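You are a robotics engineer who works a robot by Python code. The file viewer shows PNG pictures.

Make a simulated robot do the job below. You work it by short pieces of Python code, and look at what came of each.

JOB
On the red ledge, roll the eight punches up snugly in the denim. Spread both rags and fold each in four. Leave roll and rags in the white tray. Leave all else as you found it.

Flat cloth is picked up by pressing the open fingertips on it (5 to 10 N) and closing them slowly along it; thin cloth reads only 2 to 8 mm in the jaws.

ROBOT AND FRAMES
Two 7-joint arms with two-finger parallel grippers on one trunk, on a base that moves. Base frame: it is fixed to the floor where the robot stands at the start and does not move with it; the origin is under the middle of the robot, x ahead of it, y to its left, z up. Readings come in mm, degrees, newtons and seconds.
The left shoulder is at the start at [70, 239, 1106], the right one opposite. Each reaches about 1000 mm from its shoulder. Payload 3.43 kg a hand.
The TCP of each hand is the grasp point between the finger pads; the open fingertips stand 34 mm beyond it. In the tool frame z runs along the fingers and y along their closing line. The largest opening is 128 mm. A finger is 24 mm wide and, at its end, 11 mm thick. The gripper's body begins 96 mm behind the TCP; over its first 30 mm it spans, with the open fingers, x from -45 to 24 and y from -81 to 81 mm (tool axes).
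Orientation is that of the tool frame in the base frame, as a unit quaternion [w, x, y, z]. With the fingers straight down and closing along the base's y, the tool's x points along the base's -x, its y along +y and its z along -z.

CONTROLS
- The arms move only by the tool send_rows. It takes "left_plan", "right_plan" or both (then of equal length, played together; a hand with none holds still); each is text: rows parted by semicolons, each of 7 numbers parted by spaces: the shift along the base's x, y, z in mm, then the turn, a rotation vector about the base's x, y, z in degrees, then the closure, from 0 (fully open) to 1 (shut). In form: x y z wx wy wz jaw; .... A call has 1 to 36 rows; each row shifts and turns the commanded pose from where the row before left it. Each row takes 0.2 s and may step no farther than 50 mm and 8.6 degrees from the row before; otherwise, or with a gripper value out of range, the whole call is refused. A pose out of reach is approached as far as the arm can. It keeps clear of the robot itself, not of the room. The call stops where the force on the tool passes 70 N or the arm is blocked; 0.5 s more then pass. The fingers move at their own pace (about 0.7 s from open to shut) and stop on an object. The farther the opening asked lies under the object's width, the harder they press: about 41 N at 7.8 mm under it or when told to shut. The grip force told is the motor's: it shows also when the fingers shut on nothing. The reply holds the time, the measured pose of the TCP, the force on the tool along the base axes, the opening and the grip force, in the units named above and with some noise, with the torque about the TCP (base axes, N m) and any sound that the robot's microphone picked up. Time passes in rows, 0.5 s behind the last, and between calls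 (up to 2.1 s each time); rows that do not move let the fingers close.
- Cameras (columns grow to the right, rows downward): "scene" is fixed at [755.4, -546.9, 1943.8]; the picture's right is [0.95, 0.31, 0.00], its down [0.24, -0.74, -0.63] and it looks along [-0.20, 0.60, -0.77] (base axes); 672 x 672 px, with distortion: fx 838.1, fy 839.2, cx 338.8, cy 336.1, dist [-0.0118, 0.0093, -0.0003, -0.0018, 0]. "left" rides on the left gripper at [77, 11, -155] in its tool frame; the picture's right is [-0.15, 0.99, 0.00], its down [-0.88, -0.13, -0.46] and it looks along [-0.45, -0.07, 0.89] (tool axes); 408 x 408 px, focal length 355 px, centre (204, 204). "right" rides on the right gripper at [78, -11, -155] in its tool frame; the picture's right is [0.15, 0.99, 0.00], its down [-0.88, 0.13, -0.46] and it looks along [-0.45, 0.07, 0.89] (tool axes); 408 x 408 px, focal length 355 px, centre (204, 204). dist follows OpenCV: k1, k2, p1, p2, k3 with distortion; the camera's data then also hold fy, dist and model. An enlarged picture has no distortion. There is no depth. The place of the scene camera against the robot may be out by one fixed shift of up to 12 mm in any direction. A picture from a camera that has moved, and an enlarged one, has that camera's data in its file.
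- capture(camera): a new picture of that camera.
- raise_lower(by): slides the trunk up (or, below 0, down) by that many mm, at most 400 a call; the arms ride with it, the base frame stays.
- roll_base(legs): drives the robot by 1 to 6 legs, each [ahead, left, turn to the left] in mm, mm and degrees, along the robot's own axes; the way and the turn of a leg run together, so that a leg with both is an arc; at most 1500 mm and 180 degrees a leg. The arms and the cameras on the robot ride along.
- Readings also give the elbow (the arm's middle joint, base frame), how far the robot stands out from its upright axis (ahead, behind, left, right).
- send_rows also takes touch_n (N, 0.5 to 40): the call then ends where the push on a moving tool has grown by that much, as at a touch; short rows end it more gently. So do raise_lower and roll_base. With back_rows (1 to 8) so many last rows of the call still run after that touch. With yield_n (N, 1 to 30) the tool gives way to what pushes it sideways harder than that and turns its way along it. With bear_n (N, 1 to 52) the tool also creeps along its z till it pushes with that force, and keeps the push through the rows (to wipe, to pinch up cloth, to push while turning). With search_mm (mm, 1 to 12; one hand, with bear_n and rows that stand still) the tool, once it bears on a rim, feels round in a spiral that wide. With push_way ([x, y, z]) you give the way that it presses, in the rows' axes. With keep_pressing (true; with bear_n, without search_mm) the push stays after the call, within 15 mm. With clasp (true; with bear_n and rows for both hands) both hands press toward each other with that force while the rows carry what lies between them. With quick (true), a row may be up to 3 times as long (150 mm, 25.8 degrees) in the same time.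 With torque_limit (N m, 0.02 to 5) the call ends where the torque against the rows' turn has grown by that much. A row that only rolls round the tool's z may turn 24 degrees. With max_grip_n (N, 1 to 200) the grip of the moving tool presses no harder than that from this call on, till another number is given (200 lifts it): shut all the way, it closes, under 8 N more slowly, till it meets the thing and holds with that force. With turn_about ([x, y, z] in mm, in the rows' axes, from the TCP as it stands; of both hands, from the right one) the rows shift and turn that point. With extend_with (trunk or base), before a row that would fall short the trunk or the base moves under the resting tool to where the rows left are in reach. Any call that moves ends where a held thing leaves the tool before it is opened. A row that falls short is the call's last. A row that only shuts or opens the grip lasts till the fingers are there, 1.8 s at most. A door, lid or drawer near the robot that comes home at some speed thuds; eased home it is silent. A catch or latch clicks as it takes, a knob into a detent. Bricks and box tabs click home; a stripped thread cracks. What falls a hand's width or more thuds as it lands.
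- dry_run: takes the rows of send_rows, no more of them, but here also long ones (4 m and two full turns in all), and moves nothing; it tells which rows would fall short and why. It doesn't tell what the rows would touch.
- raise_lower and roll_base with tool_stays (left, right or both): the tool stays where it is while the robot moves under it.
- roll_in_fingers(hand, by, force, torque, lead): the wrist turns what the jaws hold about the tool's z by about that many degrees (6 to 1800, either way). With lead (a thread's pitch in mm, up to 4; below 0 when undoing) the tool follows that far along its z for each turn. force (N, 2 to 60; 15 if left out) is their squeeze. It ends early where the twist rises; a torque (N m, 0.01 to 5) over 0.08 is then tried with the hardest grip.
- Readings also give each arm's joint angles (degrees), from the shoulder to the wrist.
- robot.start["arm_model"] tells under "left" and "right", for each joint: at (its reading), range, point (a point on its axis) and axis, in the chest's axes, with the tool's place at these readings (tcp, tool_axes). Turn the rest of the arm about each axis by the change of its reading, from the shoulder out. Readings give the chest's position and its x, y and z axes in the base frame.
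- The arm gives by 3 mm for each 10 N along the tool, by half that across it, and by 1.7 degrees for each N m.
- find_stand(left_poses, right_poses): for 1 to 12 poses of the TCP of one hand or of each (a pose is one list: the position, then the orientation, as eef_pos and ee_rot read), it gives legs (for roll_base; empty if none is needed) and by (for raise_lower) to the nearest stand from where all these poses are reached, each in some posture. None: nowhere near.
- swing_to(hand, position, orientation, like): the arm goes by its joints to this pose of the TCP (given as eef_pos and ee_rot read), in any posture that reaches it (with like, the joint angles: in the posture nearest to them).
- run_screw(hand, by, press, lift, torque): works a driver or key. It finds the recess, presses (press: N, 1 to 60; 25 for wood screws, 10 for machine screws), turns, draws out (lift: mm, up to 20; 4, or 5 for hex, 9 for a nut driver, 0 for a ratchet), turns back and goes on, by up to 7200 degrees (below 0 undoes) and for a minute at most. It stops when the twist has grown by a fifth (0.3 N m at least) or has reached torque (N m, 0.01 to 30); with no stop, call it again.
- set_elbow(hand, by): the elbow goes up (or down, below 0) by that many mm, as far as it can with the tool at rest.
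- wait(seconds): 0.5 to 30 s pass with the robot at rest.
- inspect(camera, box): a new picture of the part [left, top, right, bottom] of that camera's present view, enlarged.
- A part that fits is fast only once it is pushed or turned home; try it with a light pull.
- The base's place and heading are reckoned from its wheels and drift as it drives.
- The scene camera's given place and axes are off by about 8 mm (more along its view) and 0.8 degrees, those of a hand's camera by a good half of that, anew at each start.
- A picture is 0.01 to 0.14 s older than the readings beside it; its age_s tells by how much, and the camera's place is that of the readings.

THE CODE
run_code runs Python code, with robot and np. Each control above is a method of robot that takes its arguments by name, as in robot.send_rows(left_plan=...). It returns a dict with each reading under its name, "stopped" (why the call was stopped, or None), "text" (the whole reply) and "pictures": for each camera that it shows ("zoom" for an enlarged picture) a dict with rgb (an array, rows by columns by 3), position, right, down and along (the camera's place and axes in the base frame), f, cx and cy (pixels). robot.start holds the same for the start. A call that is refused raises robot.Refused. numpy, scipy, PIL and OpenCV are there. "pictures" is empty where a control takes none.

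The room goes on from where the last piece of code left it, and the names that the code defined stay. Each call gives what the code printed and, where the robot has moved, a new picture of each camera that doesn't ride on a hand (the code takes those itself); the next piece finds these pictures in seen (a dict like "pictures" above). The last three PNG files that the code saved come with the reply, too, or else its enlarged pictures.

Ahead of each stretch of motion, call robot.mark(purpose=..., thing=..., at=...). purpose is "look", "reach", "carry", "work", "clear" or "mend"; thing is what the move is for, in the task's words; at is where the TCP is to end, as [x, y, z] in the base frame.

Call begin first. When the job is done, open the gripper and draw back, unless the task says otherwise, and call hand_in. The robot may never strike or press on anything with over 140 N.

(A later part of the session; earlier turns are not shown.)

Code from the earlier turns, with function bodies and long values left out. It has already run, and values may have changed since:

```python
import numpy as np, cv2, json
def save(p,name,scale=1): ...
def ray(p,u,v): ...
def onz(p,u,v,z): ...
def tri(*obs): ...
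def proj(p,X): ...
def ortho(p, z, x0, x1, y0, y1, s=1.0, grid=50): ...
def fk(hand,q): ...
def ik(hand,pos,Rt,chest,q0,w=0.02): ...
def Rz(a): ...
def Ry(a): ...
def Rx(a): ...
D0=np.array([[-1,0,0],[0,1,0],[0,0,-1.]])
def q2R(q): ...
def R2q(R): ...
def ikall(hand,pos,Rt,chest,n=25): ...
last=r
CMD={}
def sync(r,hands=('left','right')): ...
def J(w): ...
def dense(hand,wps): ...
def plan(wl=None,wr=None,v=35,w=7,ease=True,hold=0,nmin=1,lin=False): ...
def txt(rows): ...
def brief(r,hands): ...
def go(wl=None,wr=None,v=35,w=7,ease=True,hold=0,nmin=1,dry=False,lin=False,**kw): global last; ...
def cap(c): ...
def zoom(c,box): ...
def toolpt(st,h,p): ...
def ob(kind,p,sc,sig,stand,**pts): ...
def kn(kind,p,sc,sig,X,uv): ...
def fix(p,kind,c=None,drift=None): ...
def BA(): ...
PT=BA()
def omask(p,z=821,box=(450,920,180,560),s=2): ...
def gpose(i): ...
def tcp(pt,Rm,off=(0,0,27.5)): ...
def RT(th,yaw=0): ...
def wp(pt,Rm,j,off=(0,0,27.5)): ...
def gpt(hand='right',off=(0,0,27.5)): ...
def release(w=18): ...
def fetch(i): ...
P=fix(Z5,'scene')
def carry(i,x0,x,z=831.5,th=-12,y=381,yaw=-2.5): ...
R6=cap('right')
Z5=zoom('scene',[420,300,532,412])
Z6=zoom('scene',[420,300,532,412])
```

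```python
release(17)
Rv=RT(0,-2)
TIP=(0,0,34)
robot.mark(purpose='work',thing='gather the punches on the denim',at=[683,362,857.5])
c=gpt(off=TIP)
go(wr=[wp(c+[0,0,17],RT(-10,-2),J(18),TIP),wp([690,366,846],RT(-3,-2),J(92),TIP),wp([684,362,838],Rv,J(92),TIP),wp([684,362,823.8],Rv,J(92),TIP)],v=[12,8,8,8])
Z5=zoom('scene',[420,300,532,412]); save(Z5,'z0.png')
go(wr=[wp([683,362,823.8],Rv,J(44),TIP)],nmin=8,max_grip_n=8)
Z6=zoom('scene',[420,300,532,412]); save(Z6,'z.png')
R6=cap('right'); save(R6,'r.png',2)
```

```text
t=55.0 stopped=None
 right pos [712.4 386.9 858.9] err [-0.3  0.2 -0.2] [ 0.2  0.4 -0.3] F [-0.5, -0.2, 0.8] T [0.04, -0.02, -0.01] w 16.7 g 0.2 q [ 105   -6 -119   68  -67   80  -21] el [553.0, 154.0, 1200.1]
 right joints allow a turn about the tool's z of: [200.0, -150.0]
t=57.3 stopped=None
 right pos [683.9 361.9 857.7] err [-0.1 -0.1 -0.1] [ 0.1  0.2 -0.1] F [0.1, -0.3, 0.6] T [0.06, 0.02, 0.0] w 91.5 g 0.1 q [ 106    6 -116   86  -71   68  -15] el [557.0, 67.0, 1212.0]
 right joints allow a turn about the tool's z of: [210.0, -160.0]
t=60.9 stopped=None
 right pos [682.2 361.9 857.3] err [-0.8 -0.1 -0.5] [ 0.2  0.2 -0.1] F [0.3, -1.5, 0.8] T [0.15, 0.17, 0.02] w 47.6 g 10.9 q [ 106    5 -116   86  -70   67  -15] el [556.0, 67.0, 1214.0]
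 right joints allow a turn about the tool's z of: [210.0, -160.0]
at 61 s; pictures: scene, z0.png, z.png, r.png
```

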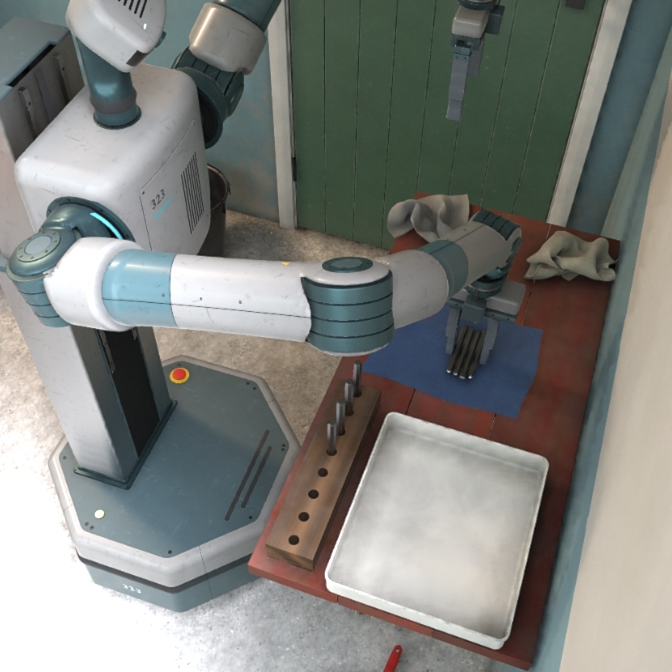

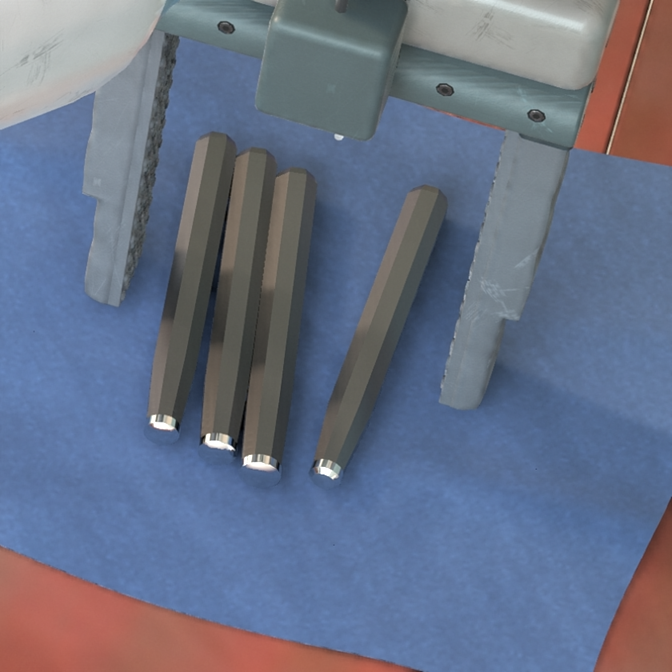

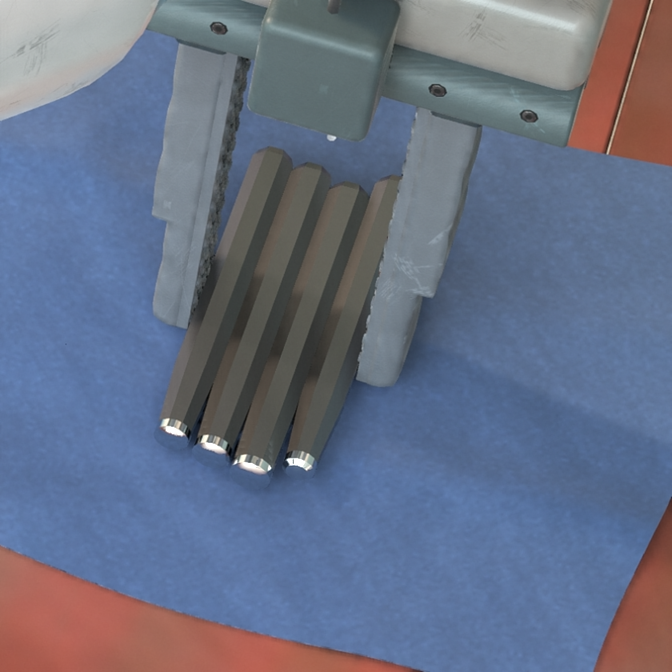

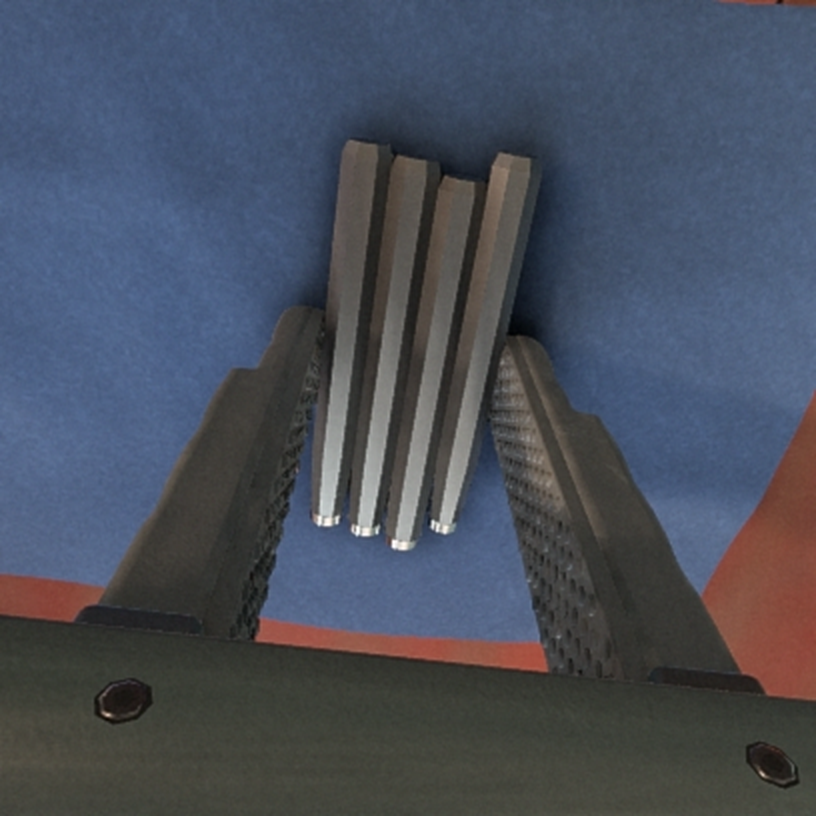

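```python
robot.mark(purpose='clear',thing='punches on the denim',at=[683,362,895])
go(wr=[(None,None,J(56))])
DEP=29.0
def fetch(i,j0=18):
    p=PT['p%d'%i]+[0.6,0.0,0];c=gpt();O=(0,0,DEP)
    robot.mark(purpose='reach',thing='punch %d'%i,at=gpose(i).tolist())
    go(wr=[wp(c+[0,-2,35],CMD['right'][1],J(j0)),wp([640,(381+p[1])/2-15,960],RT(25),J(28)),wp([556,p[1]-28,962],RT(66),J(28)),wp([p[0],p[1]-30,911],RT(78),J(28),O),wp([p[0],p[1],902],RT(78),J(26),O)],v=[22,42,42,30,18],w=8)
    go(wr=[(None,None,1.0)],max_grip_n=40)
fetch(5,56)
Z5=zoom('scene',[420,300,532,412]); save(Z5,'z0.png')
R6=zoom('right',[140,100,280,240]); save(R6,'r.png',1.5)
```

```text
t=61.5 stopped=None
 right pos [682.6 361.9 857.3] err [-0.4 -0.1 -0.5] [ 0.1  0.2 -0.1] F [0.4, -0.5, 0.3] T [0.1, 0.09, 0.0] w 56.4 g 0.1 q [ 106    5 -116   86  -70   67  -15] el [556.0, 67.0, 1214.0]
 right joints allow a turn about the tool's z of: [210.0, -160.0]
t=66.0 stopped=None
 right pos [534.1  55.9 907.7] err [-0.9 -0.9 -0.3] [ 0.4  0.3 -0.1] F [0.7, -4.6, 0.8] T [0.07, 0.03, 0.17] w 25.5 g 0.1 q [  75   78  -97  112  -12   52 -105] el [256.0, -335.0, 1071.0]
 right joints allow a turn about the tool's z of: [290.0, -70.0]
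t=66.6 stopped=None
 right pos [534.5  56.7 907.8] err [-0.5 -0.1 -0.2] [ 0.4  0.3 -0.1] F [0.9, -4.6, 1.1] T [0.02, 0.01, 0.14] w 11.9 g 40.7 q [  75   78  -96  112  -12   52 -104] el [257.0, -335.0, 1071.0]
 right joints allow a turn about the tool's z of: [290.0, -70.0]
at 67 s; pictures: scene, z0.png, r.png
```

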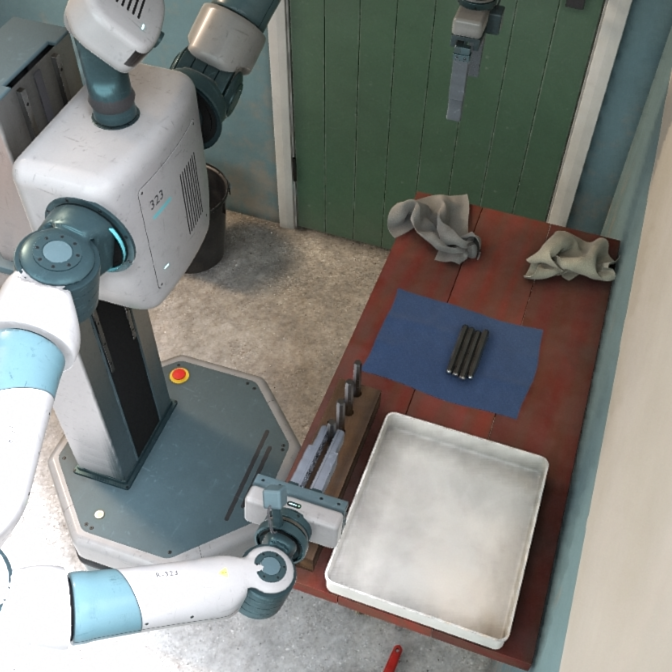

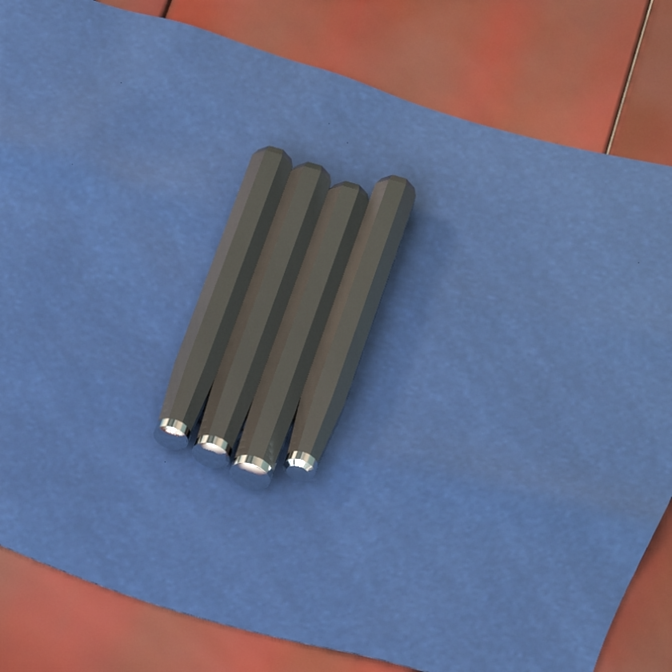

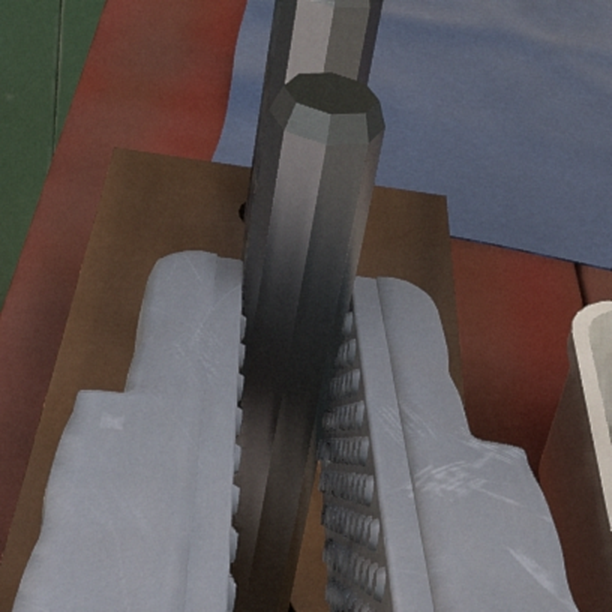

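```python
P=fix(Z5,'scene')
for a,b in zip([(174,436),(213,453),(253,474),(301,465)],[(271,147),(310,163),(347,182),(394,176)]): print(onz(P,*a,827.5),onz(P,*b,832.5))
def carry(i,x,z,th=-12,y=381,yaw=-2.5):
    c=gpt();Rp=RT(th,yaw);O=(0,0,DEP)
    robot.mark(purpose='carry',thing='punch %d'%i,at=tcp([x,y,z],Rp,O).tolist())
    W=[wp(c+[0,0,46],RT(78),1),wp(c+[28,6,80],RT(70),1),wp([x-30,(c[1]+y)/2+15,968],RT(26,-1),1),wp([x,y-6,z+50],RT(th+3,yaw),1,O),wp([x,y,z+12],Rp,1,O),wp([x,y,z],Rp,1,O)]
    go(wr=W,v=[24,30,42,42,25,8],w=8)
carry(5,671.2,841.7)
Z6=zoom('scene',[420,300,532,412]); save(Z6,'z.png')
R6=zoom('right',[120,90,320,290]); save(R6,'r.png',1.5)
```

```text
[662.9 311.1 827.5] [664.5 418.5 832.5]
[674.6 308.9 827.5] [676.6 416.2 832.5]
[686.8 305.4 827.5] [688.4 412.7 832.5]
[698.7 312.7 827.5] [700.7 419.3 832.5]
t=71.3 stopped=None
 right pos [670.8 386.8 869.5] err [-0.7 -0.2 -0.6] [ 0.4 -0.  -0.1] F [0.2, 0.4, -0.6] T [-0.05, 0.04, 0.0] w 11.9 g 40.9 q [ 110   -6 -122   78  -64   75  -15] el [543.0, 148.0, 1239.0]
 right joints allow a turn about the tool's z of: [200.0, -160.0]
at 71 s; pictures: scene, z.png, r.png
```

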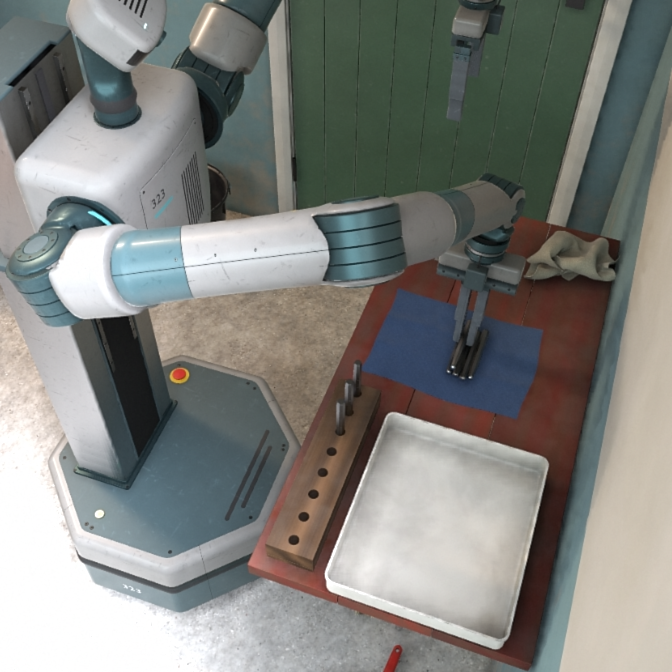

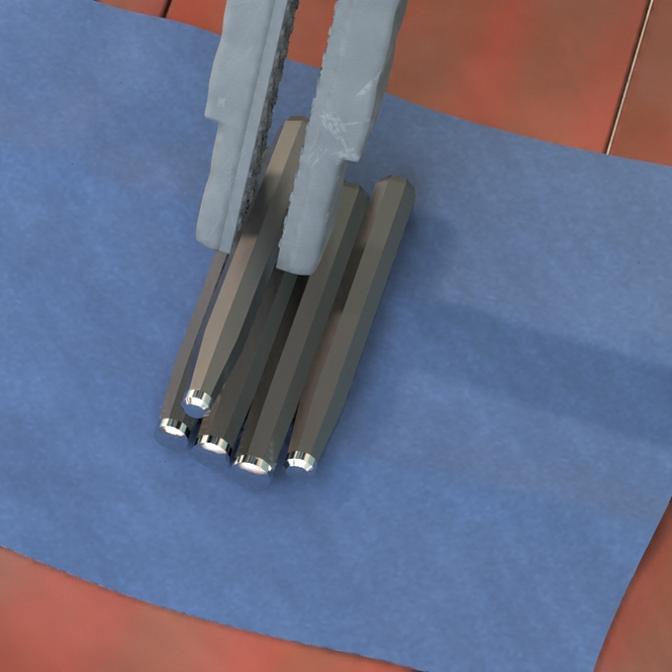

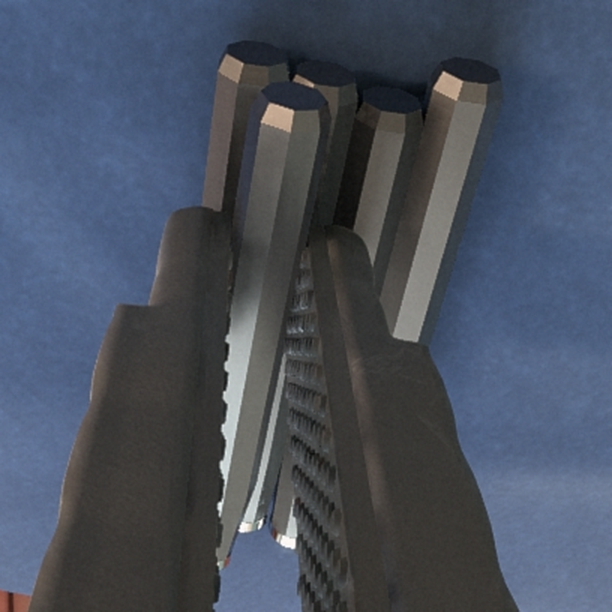

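```python
P=fix(Z6,'scene'); print(onz(P,197,407,841),onz(P,298,116,846))
release(16); fetch(6)
Z5=zoom('scene',[420,300,532,412]); save(Z5,'z0.png')
```

```text
[667.6 312.6 841. ] [670.3 420.8 846. ]
t=71.8 stopped=None
 right pos [671.  387.3 870.5] err [-0.5  0.3 -0.3] [ 0.4  0.1 -0.1] F [-0.2, 0.5, 0.5] T [-0.05, -0.02, 0.0] w 15.6 g 0.1 q [ 110   -6 -122   78  -64   75  -15] el [543.0, 149.0, 1239.0]
 right joints allow a turn about the tool's z of: [200.0, -160.0]
t=76.4 stopped=None
 right pos [535.4  95.  908.2] err [-0.4  0.3  0.2] [ 0.2  0.  -0. ] F [0.9, -5.3, 1.0] T [0.05, 0.06, 0.21] w 27.9 g 0.1 q [  77   75  -99  115  -12   46 -104] el [277.0, -328.0, 1069.0]
 right joints allow a turn about the tool's z of: [300.0, -80.0]
t=77.1 stopped=None
 right pos [535.4  94.5 908.3] err [-0.4 -0.2  0.3] [ 0.2  0.1 -0.1] F [0.9, -5.1, 0.9] T [0.1, 0.02, 0.15] w 11.9 g 40.7 q [  77   75  -99  115  -12   46 -104] el [277.0, -328.0, 1069.0]
 right joints allow a turn about the tool's z of: [300.0, -80.0]
at 77 s; pictures: scene, z0.png
```

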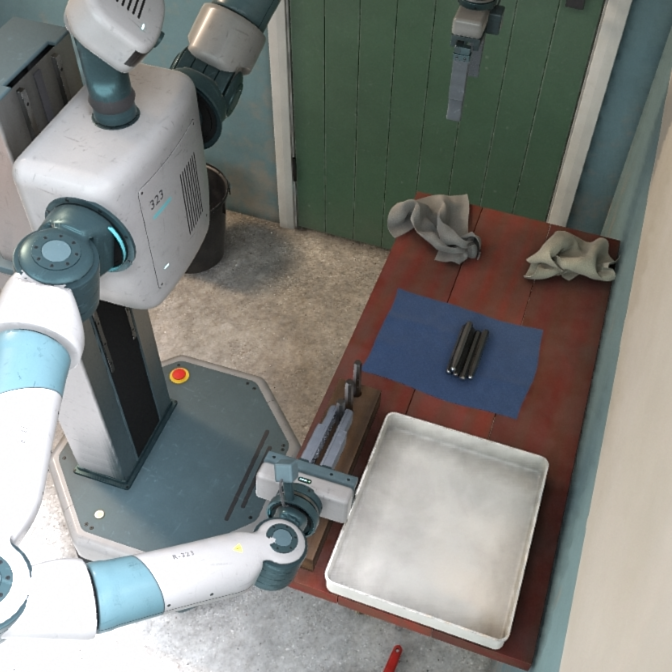

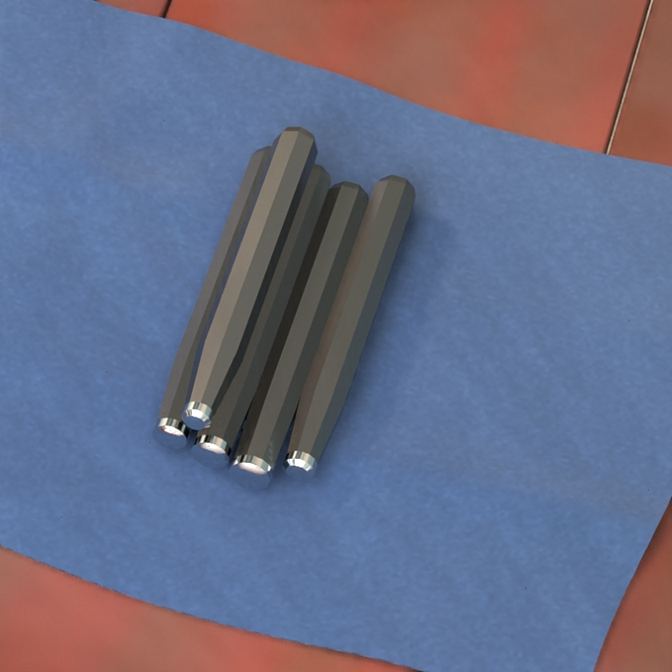

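```python
carry(6,696.6,842.0,y=380,yaw=-2.0)
Z6=zoom('scene',[420,300,532,412]); save(Z6,'z.png')
robot.mark(purpose='clear',thing='punch on the denim',at=(CMD['right'][0]+[0,0,40]).tolist())
go(wr=[(CMD['right'][0]+[1.0,0,0.7],None,J(15.6))])
fetch(7,15.6)
Z5=zoom('scene',[420,300,532,412]); save(Z5,'z0.png')
```

```text
t=81.9 stopped=None
 right pos [696.7 386.2 870.2] err [-0.1  0.2 -0.2] [ 0.3 -0.1 -0. ] F [-0.1, 0.6, -0.3] T [-0.06, 0.01, 0.01] w 11.6 g 41.1 q [ 110   -7 -124   73  -61   75  -21] el [542.0, 160.0, 1236.0]
 right joints allow a turn about the tool's z of: [200.0, -150.0]
t=82.6 stopped=None
 right pos [697.4 385.9 871. ] err [-0.4 -0.1 -0.1] [ 0.2  0.1 -0. ] F [-0.2, 0.0, 0.4] T [0.01, 0.0, -0.01] w 15.6 g 0.0 q [ 110   -7 -124   72  -61   75  -21] el [542.0, 160.0, 1236.0]
 right joints allow a turn about the tool's z of: [200.0, -150.0]
t=87.2 stopped=None
 right pos [537.2 132.3 907.8] err [ 0.6  0.1 -0.2] [ 0.1  0.2 -0.1] F [1.1, -4.9, 1.1] T [0.04, 0.05, 0.23] w 27.5 g 0.0 q [  76   72  -98  118  -14   40 -102] el [300.0, -319.0, 1061.0]
 right joints allow a turn about the tool's z of: [300.0, -120.0]
t=87.8 stopped=None
 right pos [537.  132.6 908. ] err [ 0.4  0.4 -0. ] [ 0.1  0.2 -0.1] F [1.1, -5.3, 1.4] T [-0.01, 0.04, 0.21] w 11.6 g 40.5 q [  76   72  -98  118  -14   40 -101] el [300.0, -319.0, 1061.0]
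 right joints allow a turn about the tool's z of: [300.0, -120.0]
at 88 s; pictures: scene, z.png, z0.png
```

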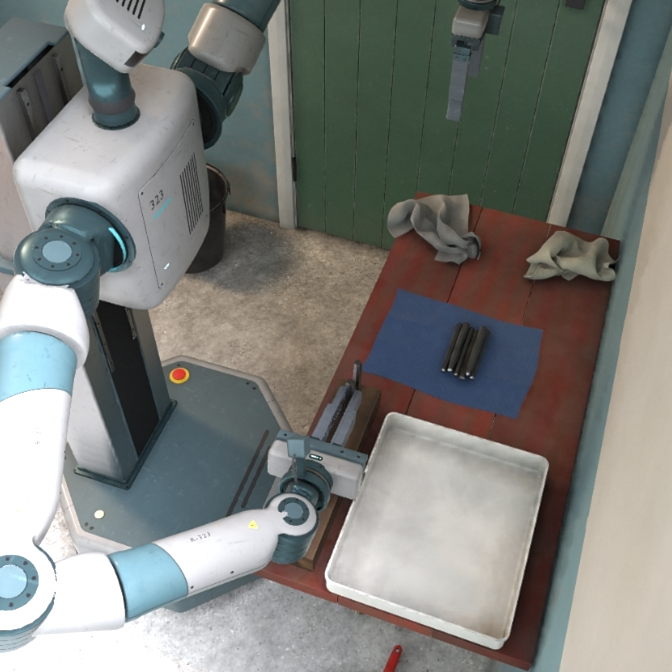

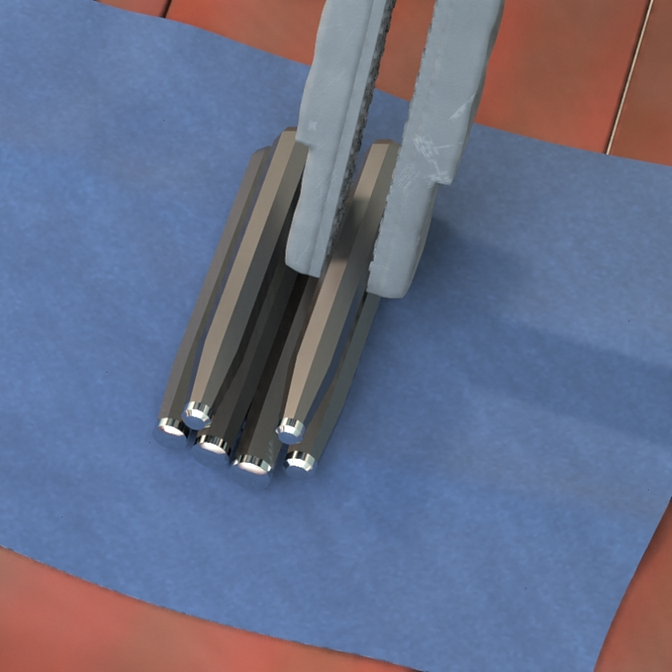

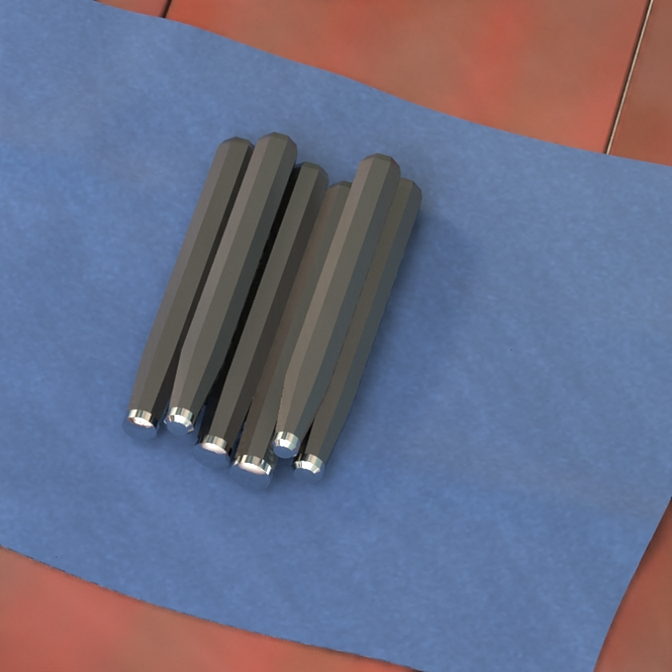

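```python
P=fix(Z5,'scene')
for a,b,z in [((141,426),(235,137),827.5),((180,421),(275,133),831),((213,453),(310,163),827.5),((253,474),(343,181),827.5),((286,445),(379,154),837),((309,468),(403,178),827.5)]: print(onz(P,*a,z),onz(P,*b,z+5))
carry(7,671.0,844.5,y=379,yaw=-2.0)
Z6=zoom('scene',[420,300,532,412]); save(Z6,'z.png')
R6=zoom('right',[120,90,320,290]); save(R6,'r.png',1.5)
```

```text
[653.4 311.5 827.5] [653.8 418.8 832.5]
[663.5 314.  831. ] [664.7 421.1 836. ]
[674.6 308.9 827.5] [676.6 416.2 832.5]
[686.8 305.4 827.5] [687.2 412.7 832.5]
[693.7 310.8 837. ] [695.3 417.8 842. ]
[701.  312.4 827.5] [703.3 419.4 832.5]
t=92.5 stopped=None
 right pos [671.3 384.9 872.6] err [ 0.1 -0.1 -0.3] [ 0.4 -0.1 -0. ] F [0.1, 0.5, -0.3] T [-0.07, 0.04, -0.01] w 11.6 g 41.6 q [ 112   -6 -124   79  -62   73  -16] el [539.0, 152.0, 1249.0]
 right joints allow a turn about the tool's z of: [200.0, -160.0]
at 92 s; pictures: scene, z.png, r.png
```

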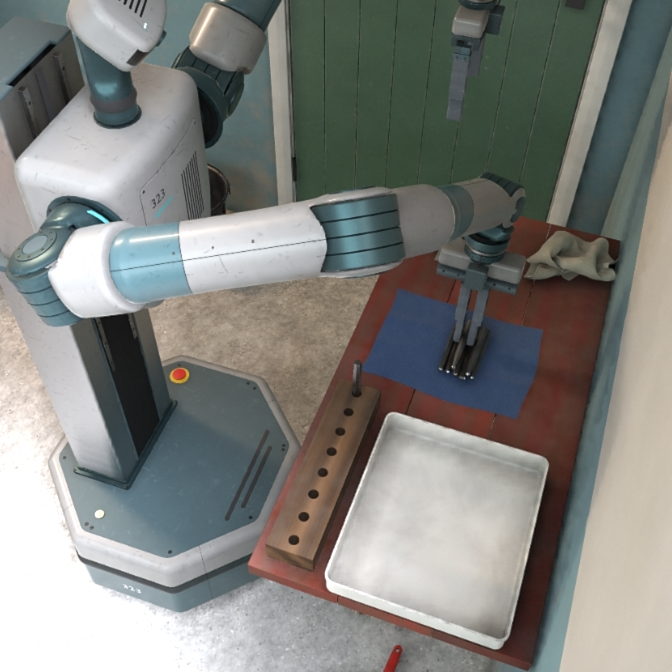

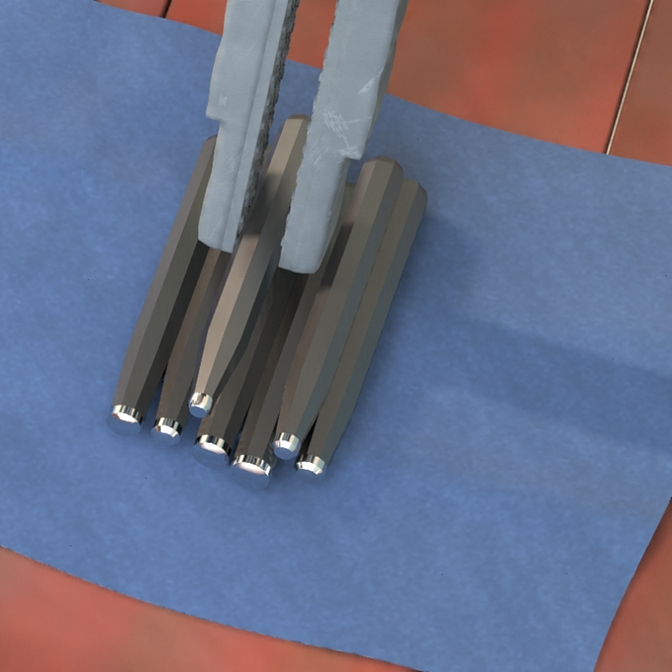

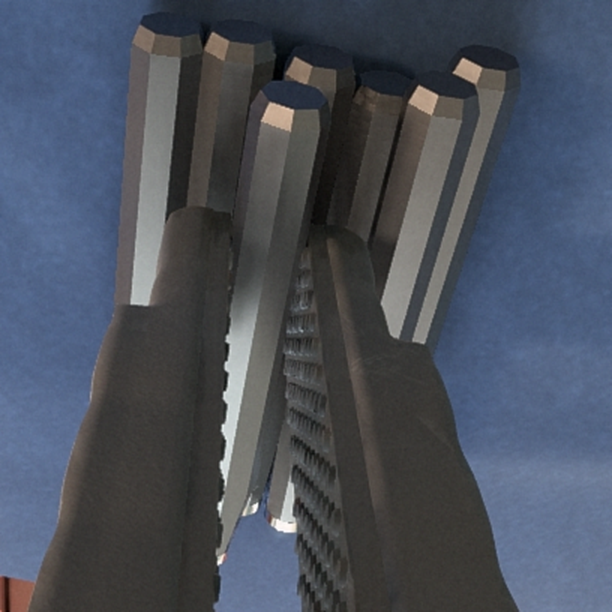

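```python
go(wr=[(CMD['right'][0]+[-2.2,0,-2.3],None,1)])
robot.mark(purpose='clear',thing='punch on the denim',at=(CMD['right'][0]+[0,0,40]).tolist())
go(wr=[(CMD['right'][0]+[-0.8,0,0.7],None,J(15.6))])
fetch(8,15.6)
Z5=zoom('scene',[420,300,532,412]); save(Z5,'z0.png')
```

```text
t=93.0 stopped=None
 right pos [668.7 384.5 870.4] err [-0.3 -0.5 -0.2] [ 0.3 -0.1 -0.1] F [-0.5, 0.0, -0.3] T [0.03, -0.07, 0.02] w 11.6 g 40.8 q [ 112   -6 -124   80  -62   73  -16] el [539.0, 152.0, 1249.0]
 right joints allow a turn about the tool's z of: [200.0, -160.0]
t=93.6 stopped=None
 right pos [667.7 384.8 871.4] err [-0.5 -0.2  0.1] [ 0.3 -0.1 -0.1] F [-0.3, -0.3, 0.6] T [0.06, -0.03, 0.0] w 15.6 g 0.0 q [ 112   -6 -124   80  -62   73  -16] el [539.0, 152.0, 1250.0]
 right joints allow a turn about the tool's z of: [200.0, -160.0]
t=98.2 stopped=None
 right pos [537.7 170.4 907.5] err [ 0.2 -0.1 -0.5] [ 0.2  0.  -0. ] F [0.6, -5.1, 1.2] T [0.01, 0.05, 0.15] w 27.5 g 0.0 q [ 71  68 -92 120 -18  35 -96] el [320.0, -307.0, 1043.0]
 right joints allow a turn about the tool's z of: [310.0, -120.0]
t=98.7 stopped=None
 right pos [537.4 170.9 907.5] err [-0.1  0.4 -0.5] [ 0.2  0.  -0. ] F [0.9, -5.2, 0.9] T [0.07, 0.04, 0.17] w 11.6 g 40.7 q [ 71  68 -92 120 -18  35 -96] el [320.0, -307.0, 1043.0]
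 right joints allow a turn about the tool's z of: [310.0, -120.0]
at 99 s; pictures: scene, z0.png
```

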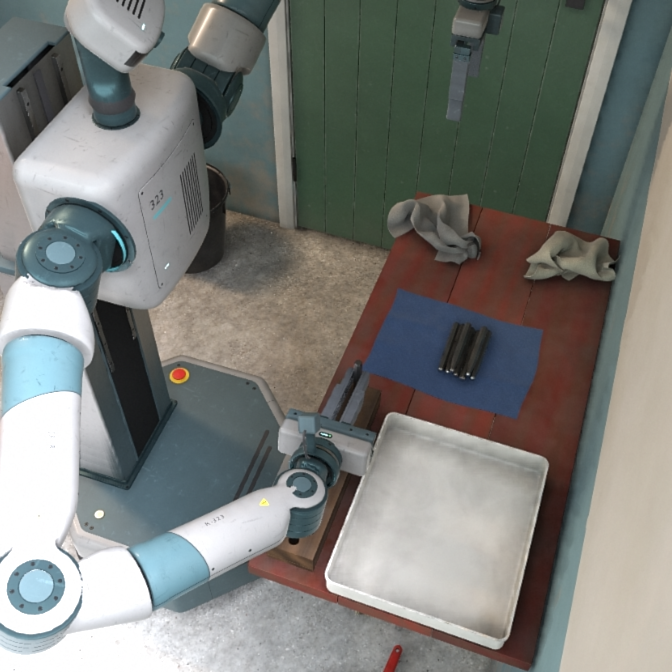

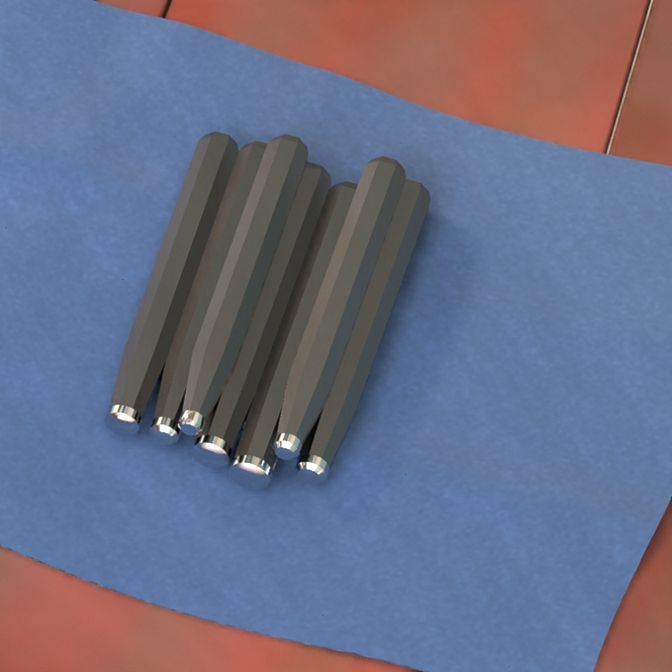

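```python
P=fix(Z5,'scene')
for a,b,z in [((191,424),(287,135),838),((288,447),(385,157),836.5)]: print(onz(P,*a,z),onz(P,*b,z+5))
carry(8,682.6,850.6,th=-4,y=378,yaw=-2.0)
Z6=zoom('scene',[420,300,532,412]); save(Z6,'z.png')
R6=zoom('right',[120,90,320,290]); save(R6,'r.png',1.5)
```

```text
[667.2 308.6 838. ] [668.7 415.3 843. ]
[694.3 310.7 836.5] [697.2 417.7 841.5]
t=102.7 stopped=None
 right pos [683.  380.7 879.4] err [ 0.3  0.7 -0.1] [ 0.2  0.2 -0. ] F [0.4, -0.2, -0.3] T [0.07, 0.09, 0.0] w 11.6 g 41.2 q [ 115   -4 -128   81  -56   63  -21] el [534.0, 130.0, 1270.0]
 right joints allow a turn about the tool's z of: [210.0, -160.0]
at 103 s; pictures: scene, z.png, r.png
```

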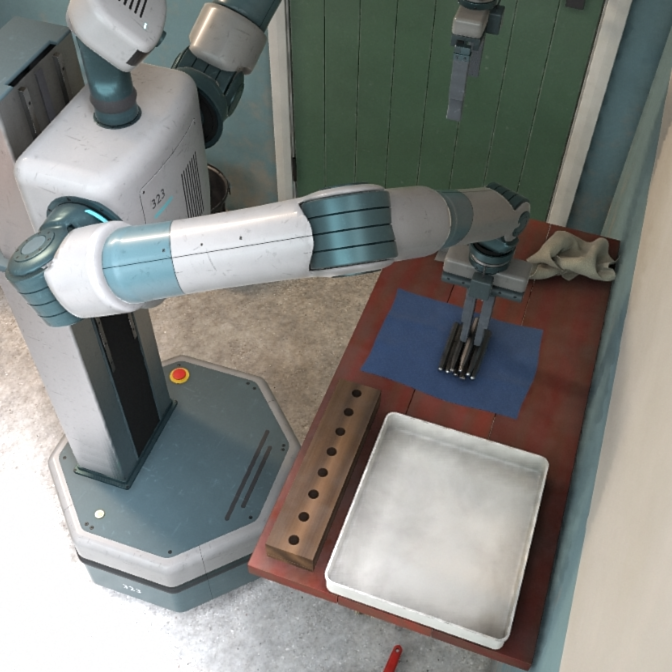

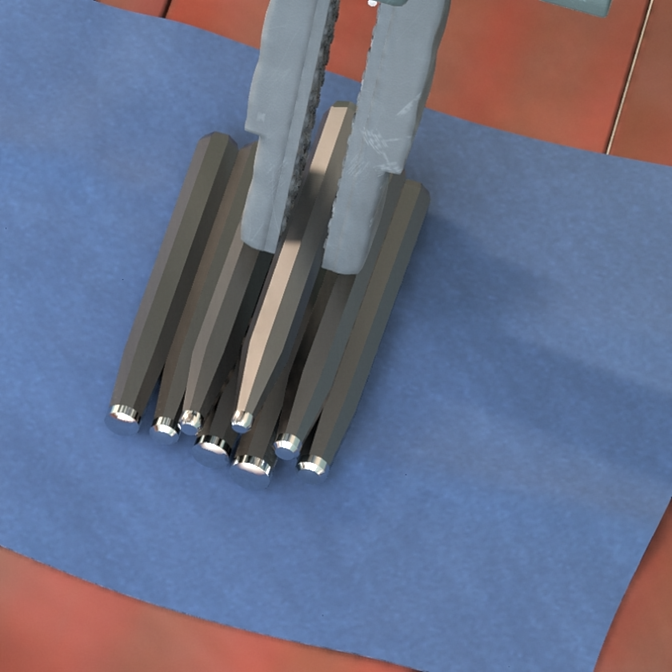

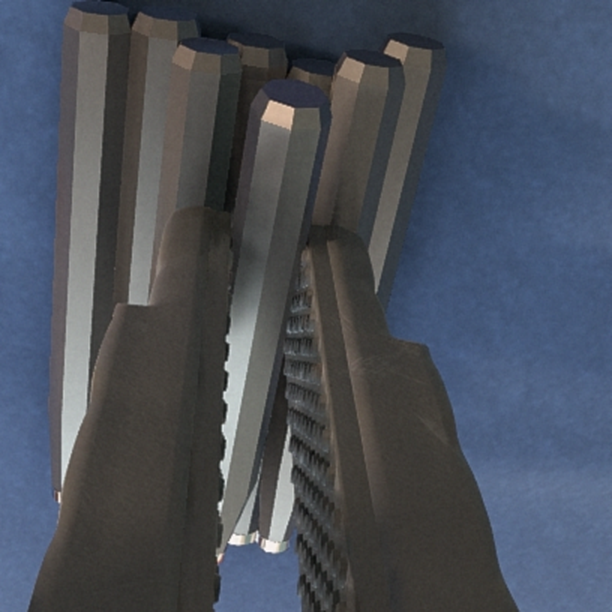

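```python
robot.mark(purpose='clear',thing='punch on the denim',at=(CMD['right'][0]+[0,0,15]).tolist())
go(wr=[(CMD['right'][0]+[-0.5,0,0],None,J(15.6))])
c=gpt(off=TIP);Rv=RT(0,-2)
robot.mark(purpose='reach',thing="denim's far edge",at=[778,361,857])
go(wr=[wp(c+[2,0,16],RT(-3,-2),J(18),TIP),wp([745,366,862],Rv,J(30),TIP),wp([778,361,838],Rv,J(30),TIP),wp([778,361,824],Rv,J(30),TIP)],v=[14,30,22,10])
Z5=zoom('scene',[430,305,550,425]); save(Z5,'z0.png')
R6=cap('right'); save(R6,'r.png',2)
```

```text
t=103.9 stopped=None
 right pos [681.8 380.5 879.2] err [-0.4  0.5 -0.3] [ 0.1  0.3 -0. ] F [0.3, 0.0, 0.6] T [0.03, 0.06, 0.0] w 15.6 g 0.0 q [ 115   -3 -128   81  -56   63  -21] el [534.0, 130.0, 1270.0]
 right joints allow a turn about the tool's z of: [210.0, -160.0]
t=106.1 stopped=None
 right pos [777.8 360.9 857.7] err [-0.2 -0.1 -0.3] [0.  0.3 0.1] F [0.2, 0.1, 0.7] T [-0.02, 0.06, 0.0] w 30.6 g 0.1 q [ 106   -3 -127   61  -55   68  -37] el [555.0, 127.0, 1208.0]
 right joints allow a turn about the tool's z of: [220.0, -140.0]
at 106 s; pictures: scene, z0.png, r.png
```

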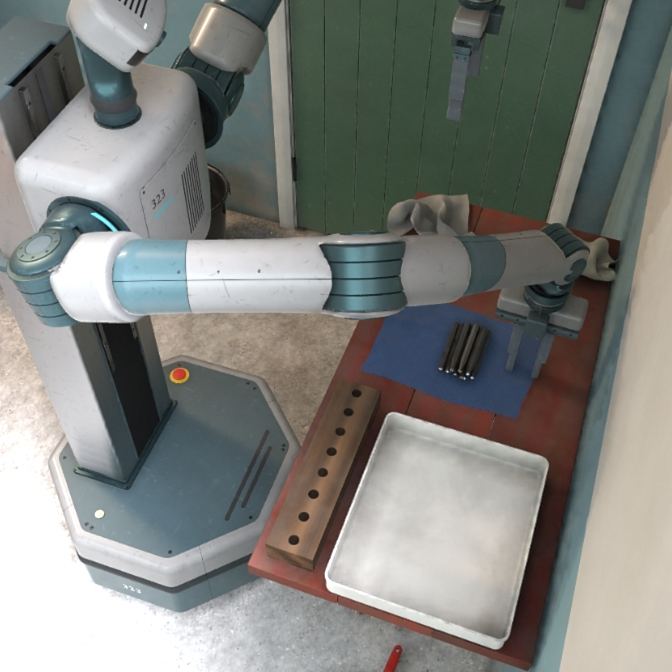

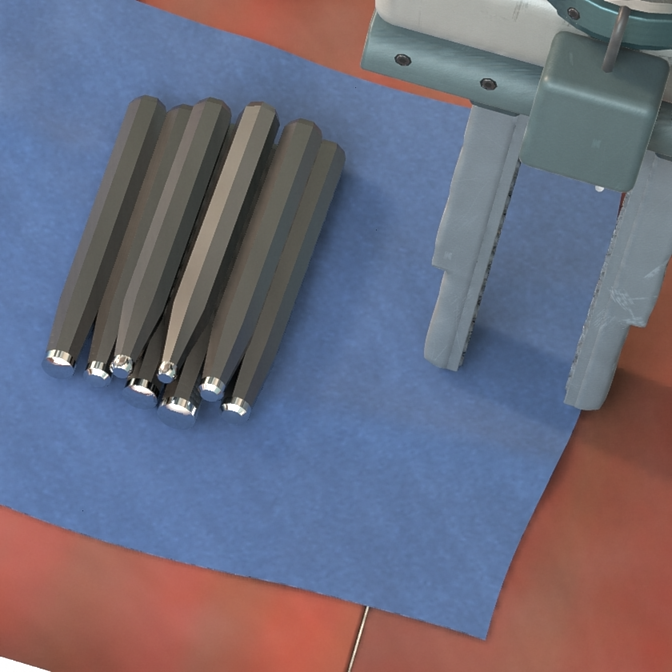

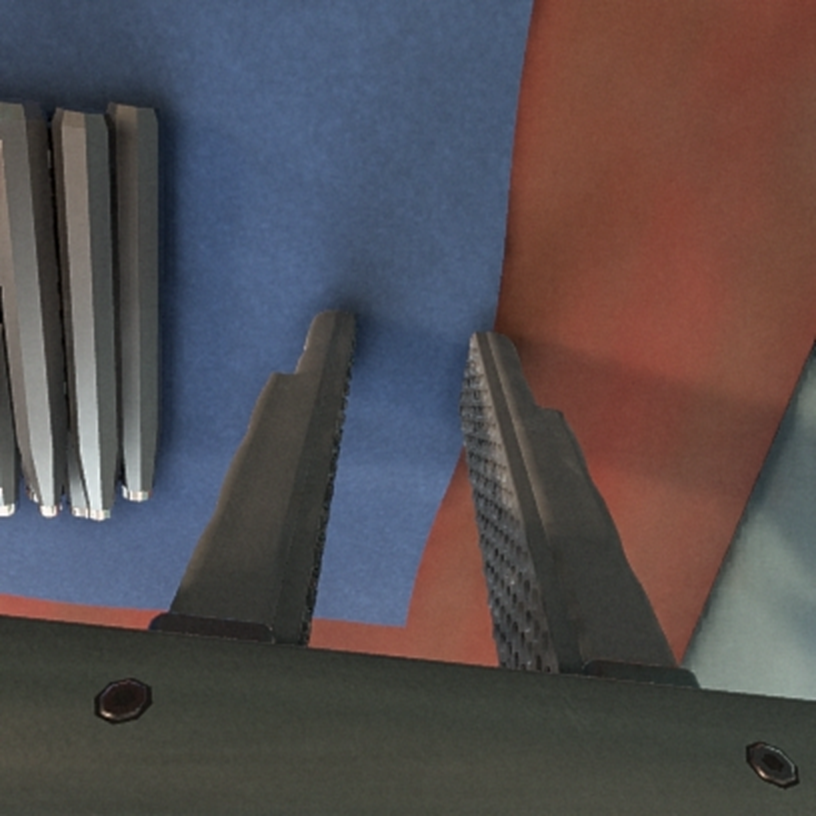

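```python
def raw(hand,rows,**kw):
    global last
    r=robot.send_rows(**{hand+'_plan':txt(rows)},**kw); last=r
    CMD[hand][2]=rows[-1][6]; sync(r,[hand]); brief(r,[hand]); return r
def pinch(hand,w0,shift=(0,0,0),n=9,bear=7,pre=4,grip=40):
    rows=[[0,0,0,0,0,0,J(w0)]]*pre
    for k in range(1,n+1): rows.append(list(np.array(shift,float)/n)+[0,0,0,J(w0*(1-k/n))])
    rows+=[[0,0,0,0,0,0,1]]*2
    return raw(hand,rows,bear_n=bear,max_grip_n=grip)
robot.mark(purpose='work',thing="pinch the denim's far edge",at=[766,361,855])
pinch('right',30,(-12,0.4,0))
Z5=zoom('scene',[430,305,550,425]); save(Z5,'z0.png')
R6=cap('right'); save(R6,'r.png',2)
```

```text
t=109.3 stopped=None
 right pos [767.1 361.1 855.1] err [0. 0. 0.] [0. 0. 0.] F [1.9, -0.1, 7.1] T [0.18, 0.0, 0.0] w 2.7 g 15.0 q [ 107   -2 -127   65  -56   66  -34] el [554.0, 120.0, 1213.0]
 right joints allow a turn about the tool's z of: [210.0, -140.0]
at 109 s; pictures: scene, z0.png, r.png
```

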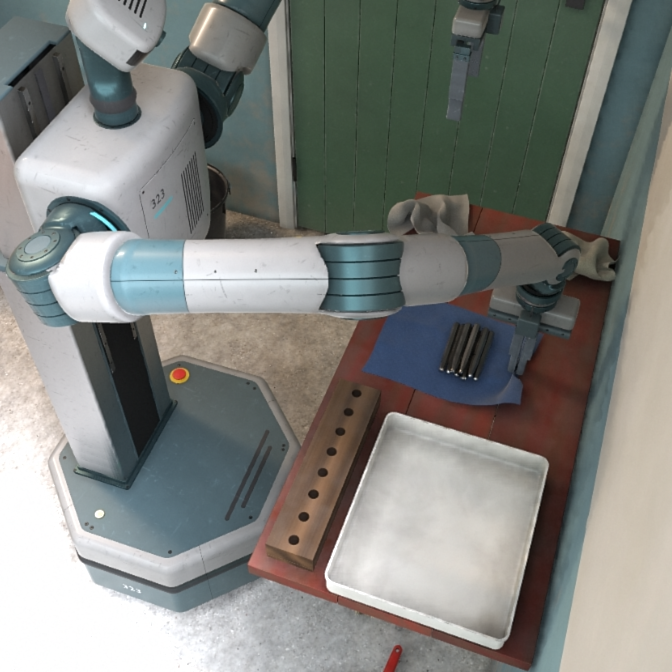

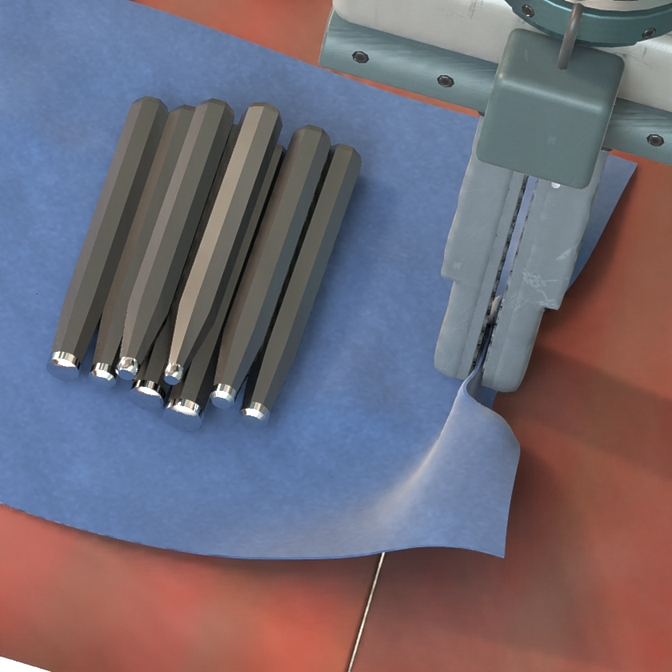

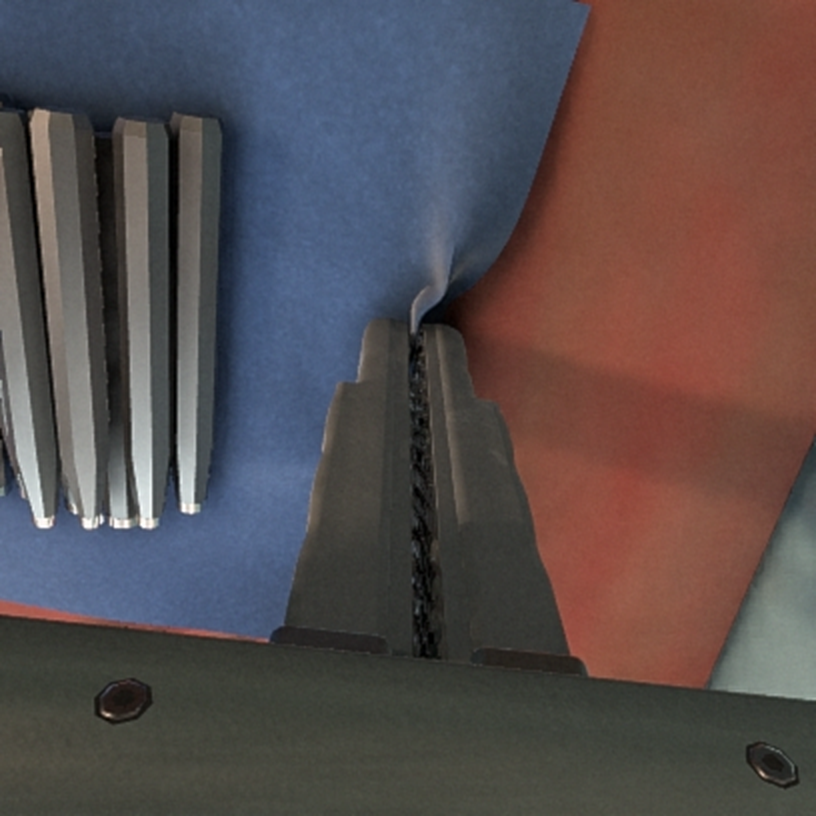

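```python
def RL(lean,side=0,yaw=-2,flip=False): # lean>0: hand leans toward the robot; closing along x
    return Rz(yaw)@Rx(side)@Ry(-lean)@Rz(90 if flip else -90)@D0
robot.mark(purpose='work',thing='lift the denim flap over the punches',at=[690,362,920])
go(wr=[wp([760,361.5,842],RL(3),1,TIP),wp([740,362,868],RL(10),1,TIP),wp([712,363,888],RL(20),1,TIP)],v=10,w=4)
Z5=zoom('scene',[420,290,550,420]); save(Z5,'z0.png')
R6=cap('right'); save(R6,'r.png',2)
```

```text
t=112.2 stopped=None
 right pos [699.  363.7 917.2] err [-1.4  0.3 -2.7] [-0.2  0.1 -0.1] F [0.5, -0.4, -0.8] T [0.07, 0.14, 0.02] w 2.7 g 14.5 q [ 123    1 -128   98  -80   53    1] el [512.0, 97.0, 1321.0]
 right joints allow a turn about the tool's z of: [180.0, -170.0]
at 112 s; pictures: scene, z0.png, r.png
```

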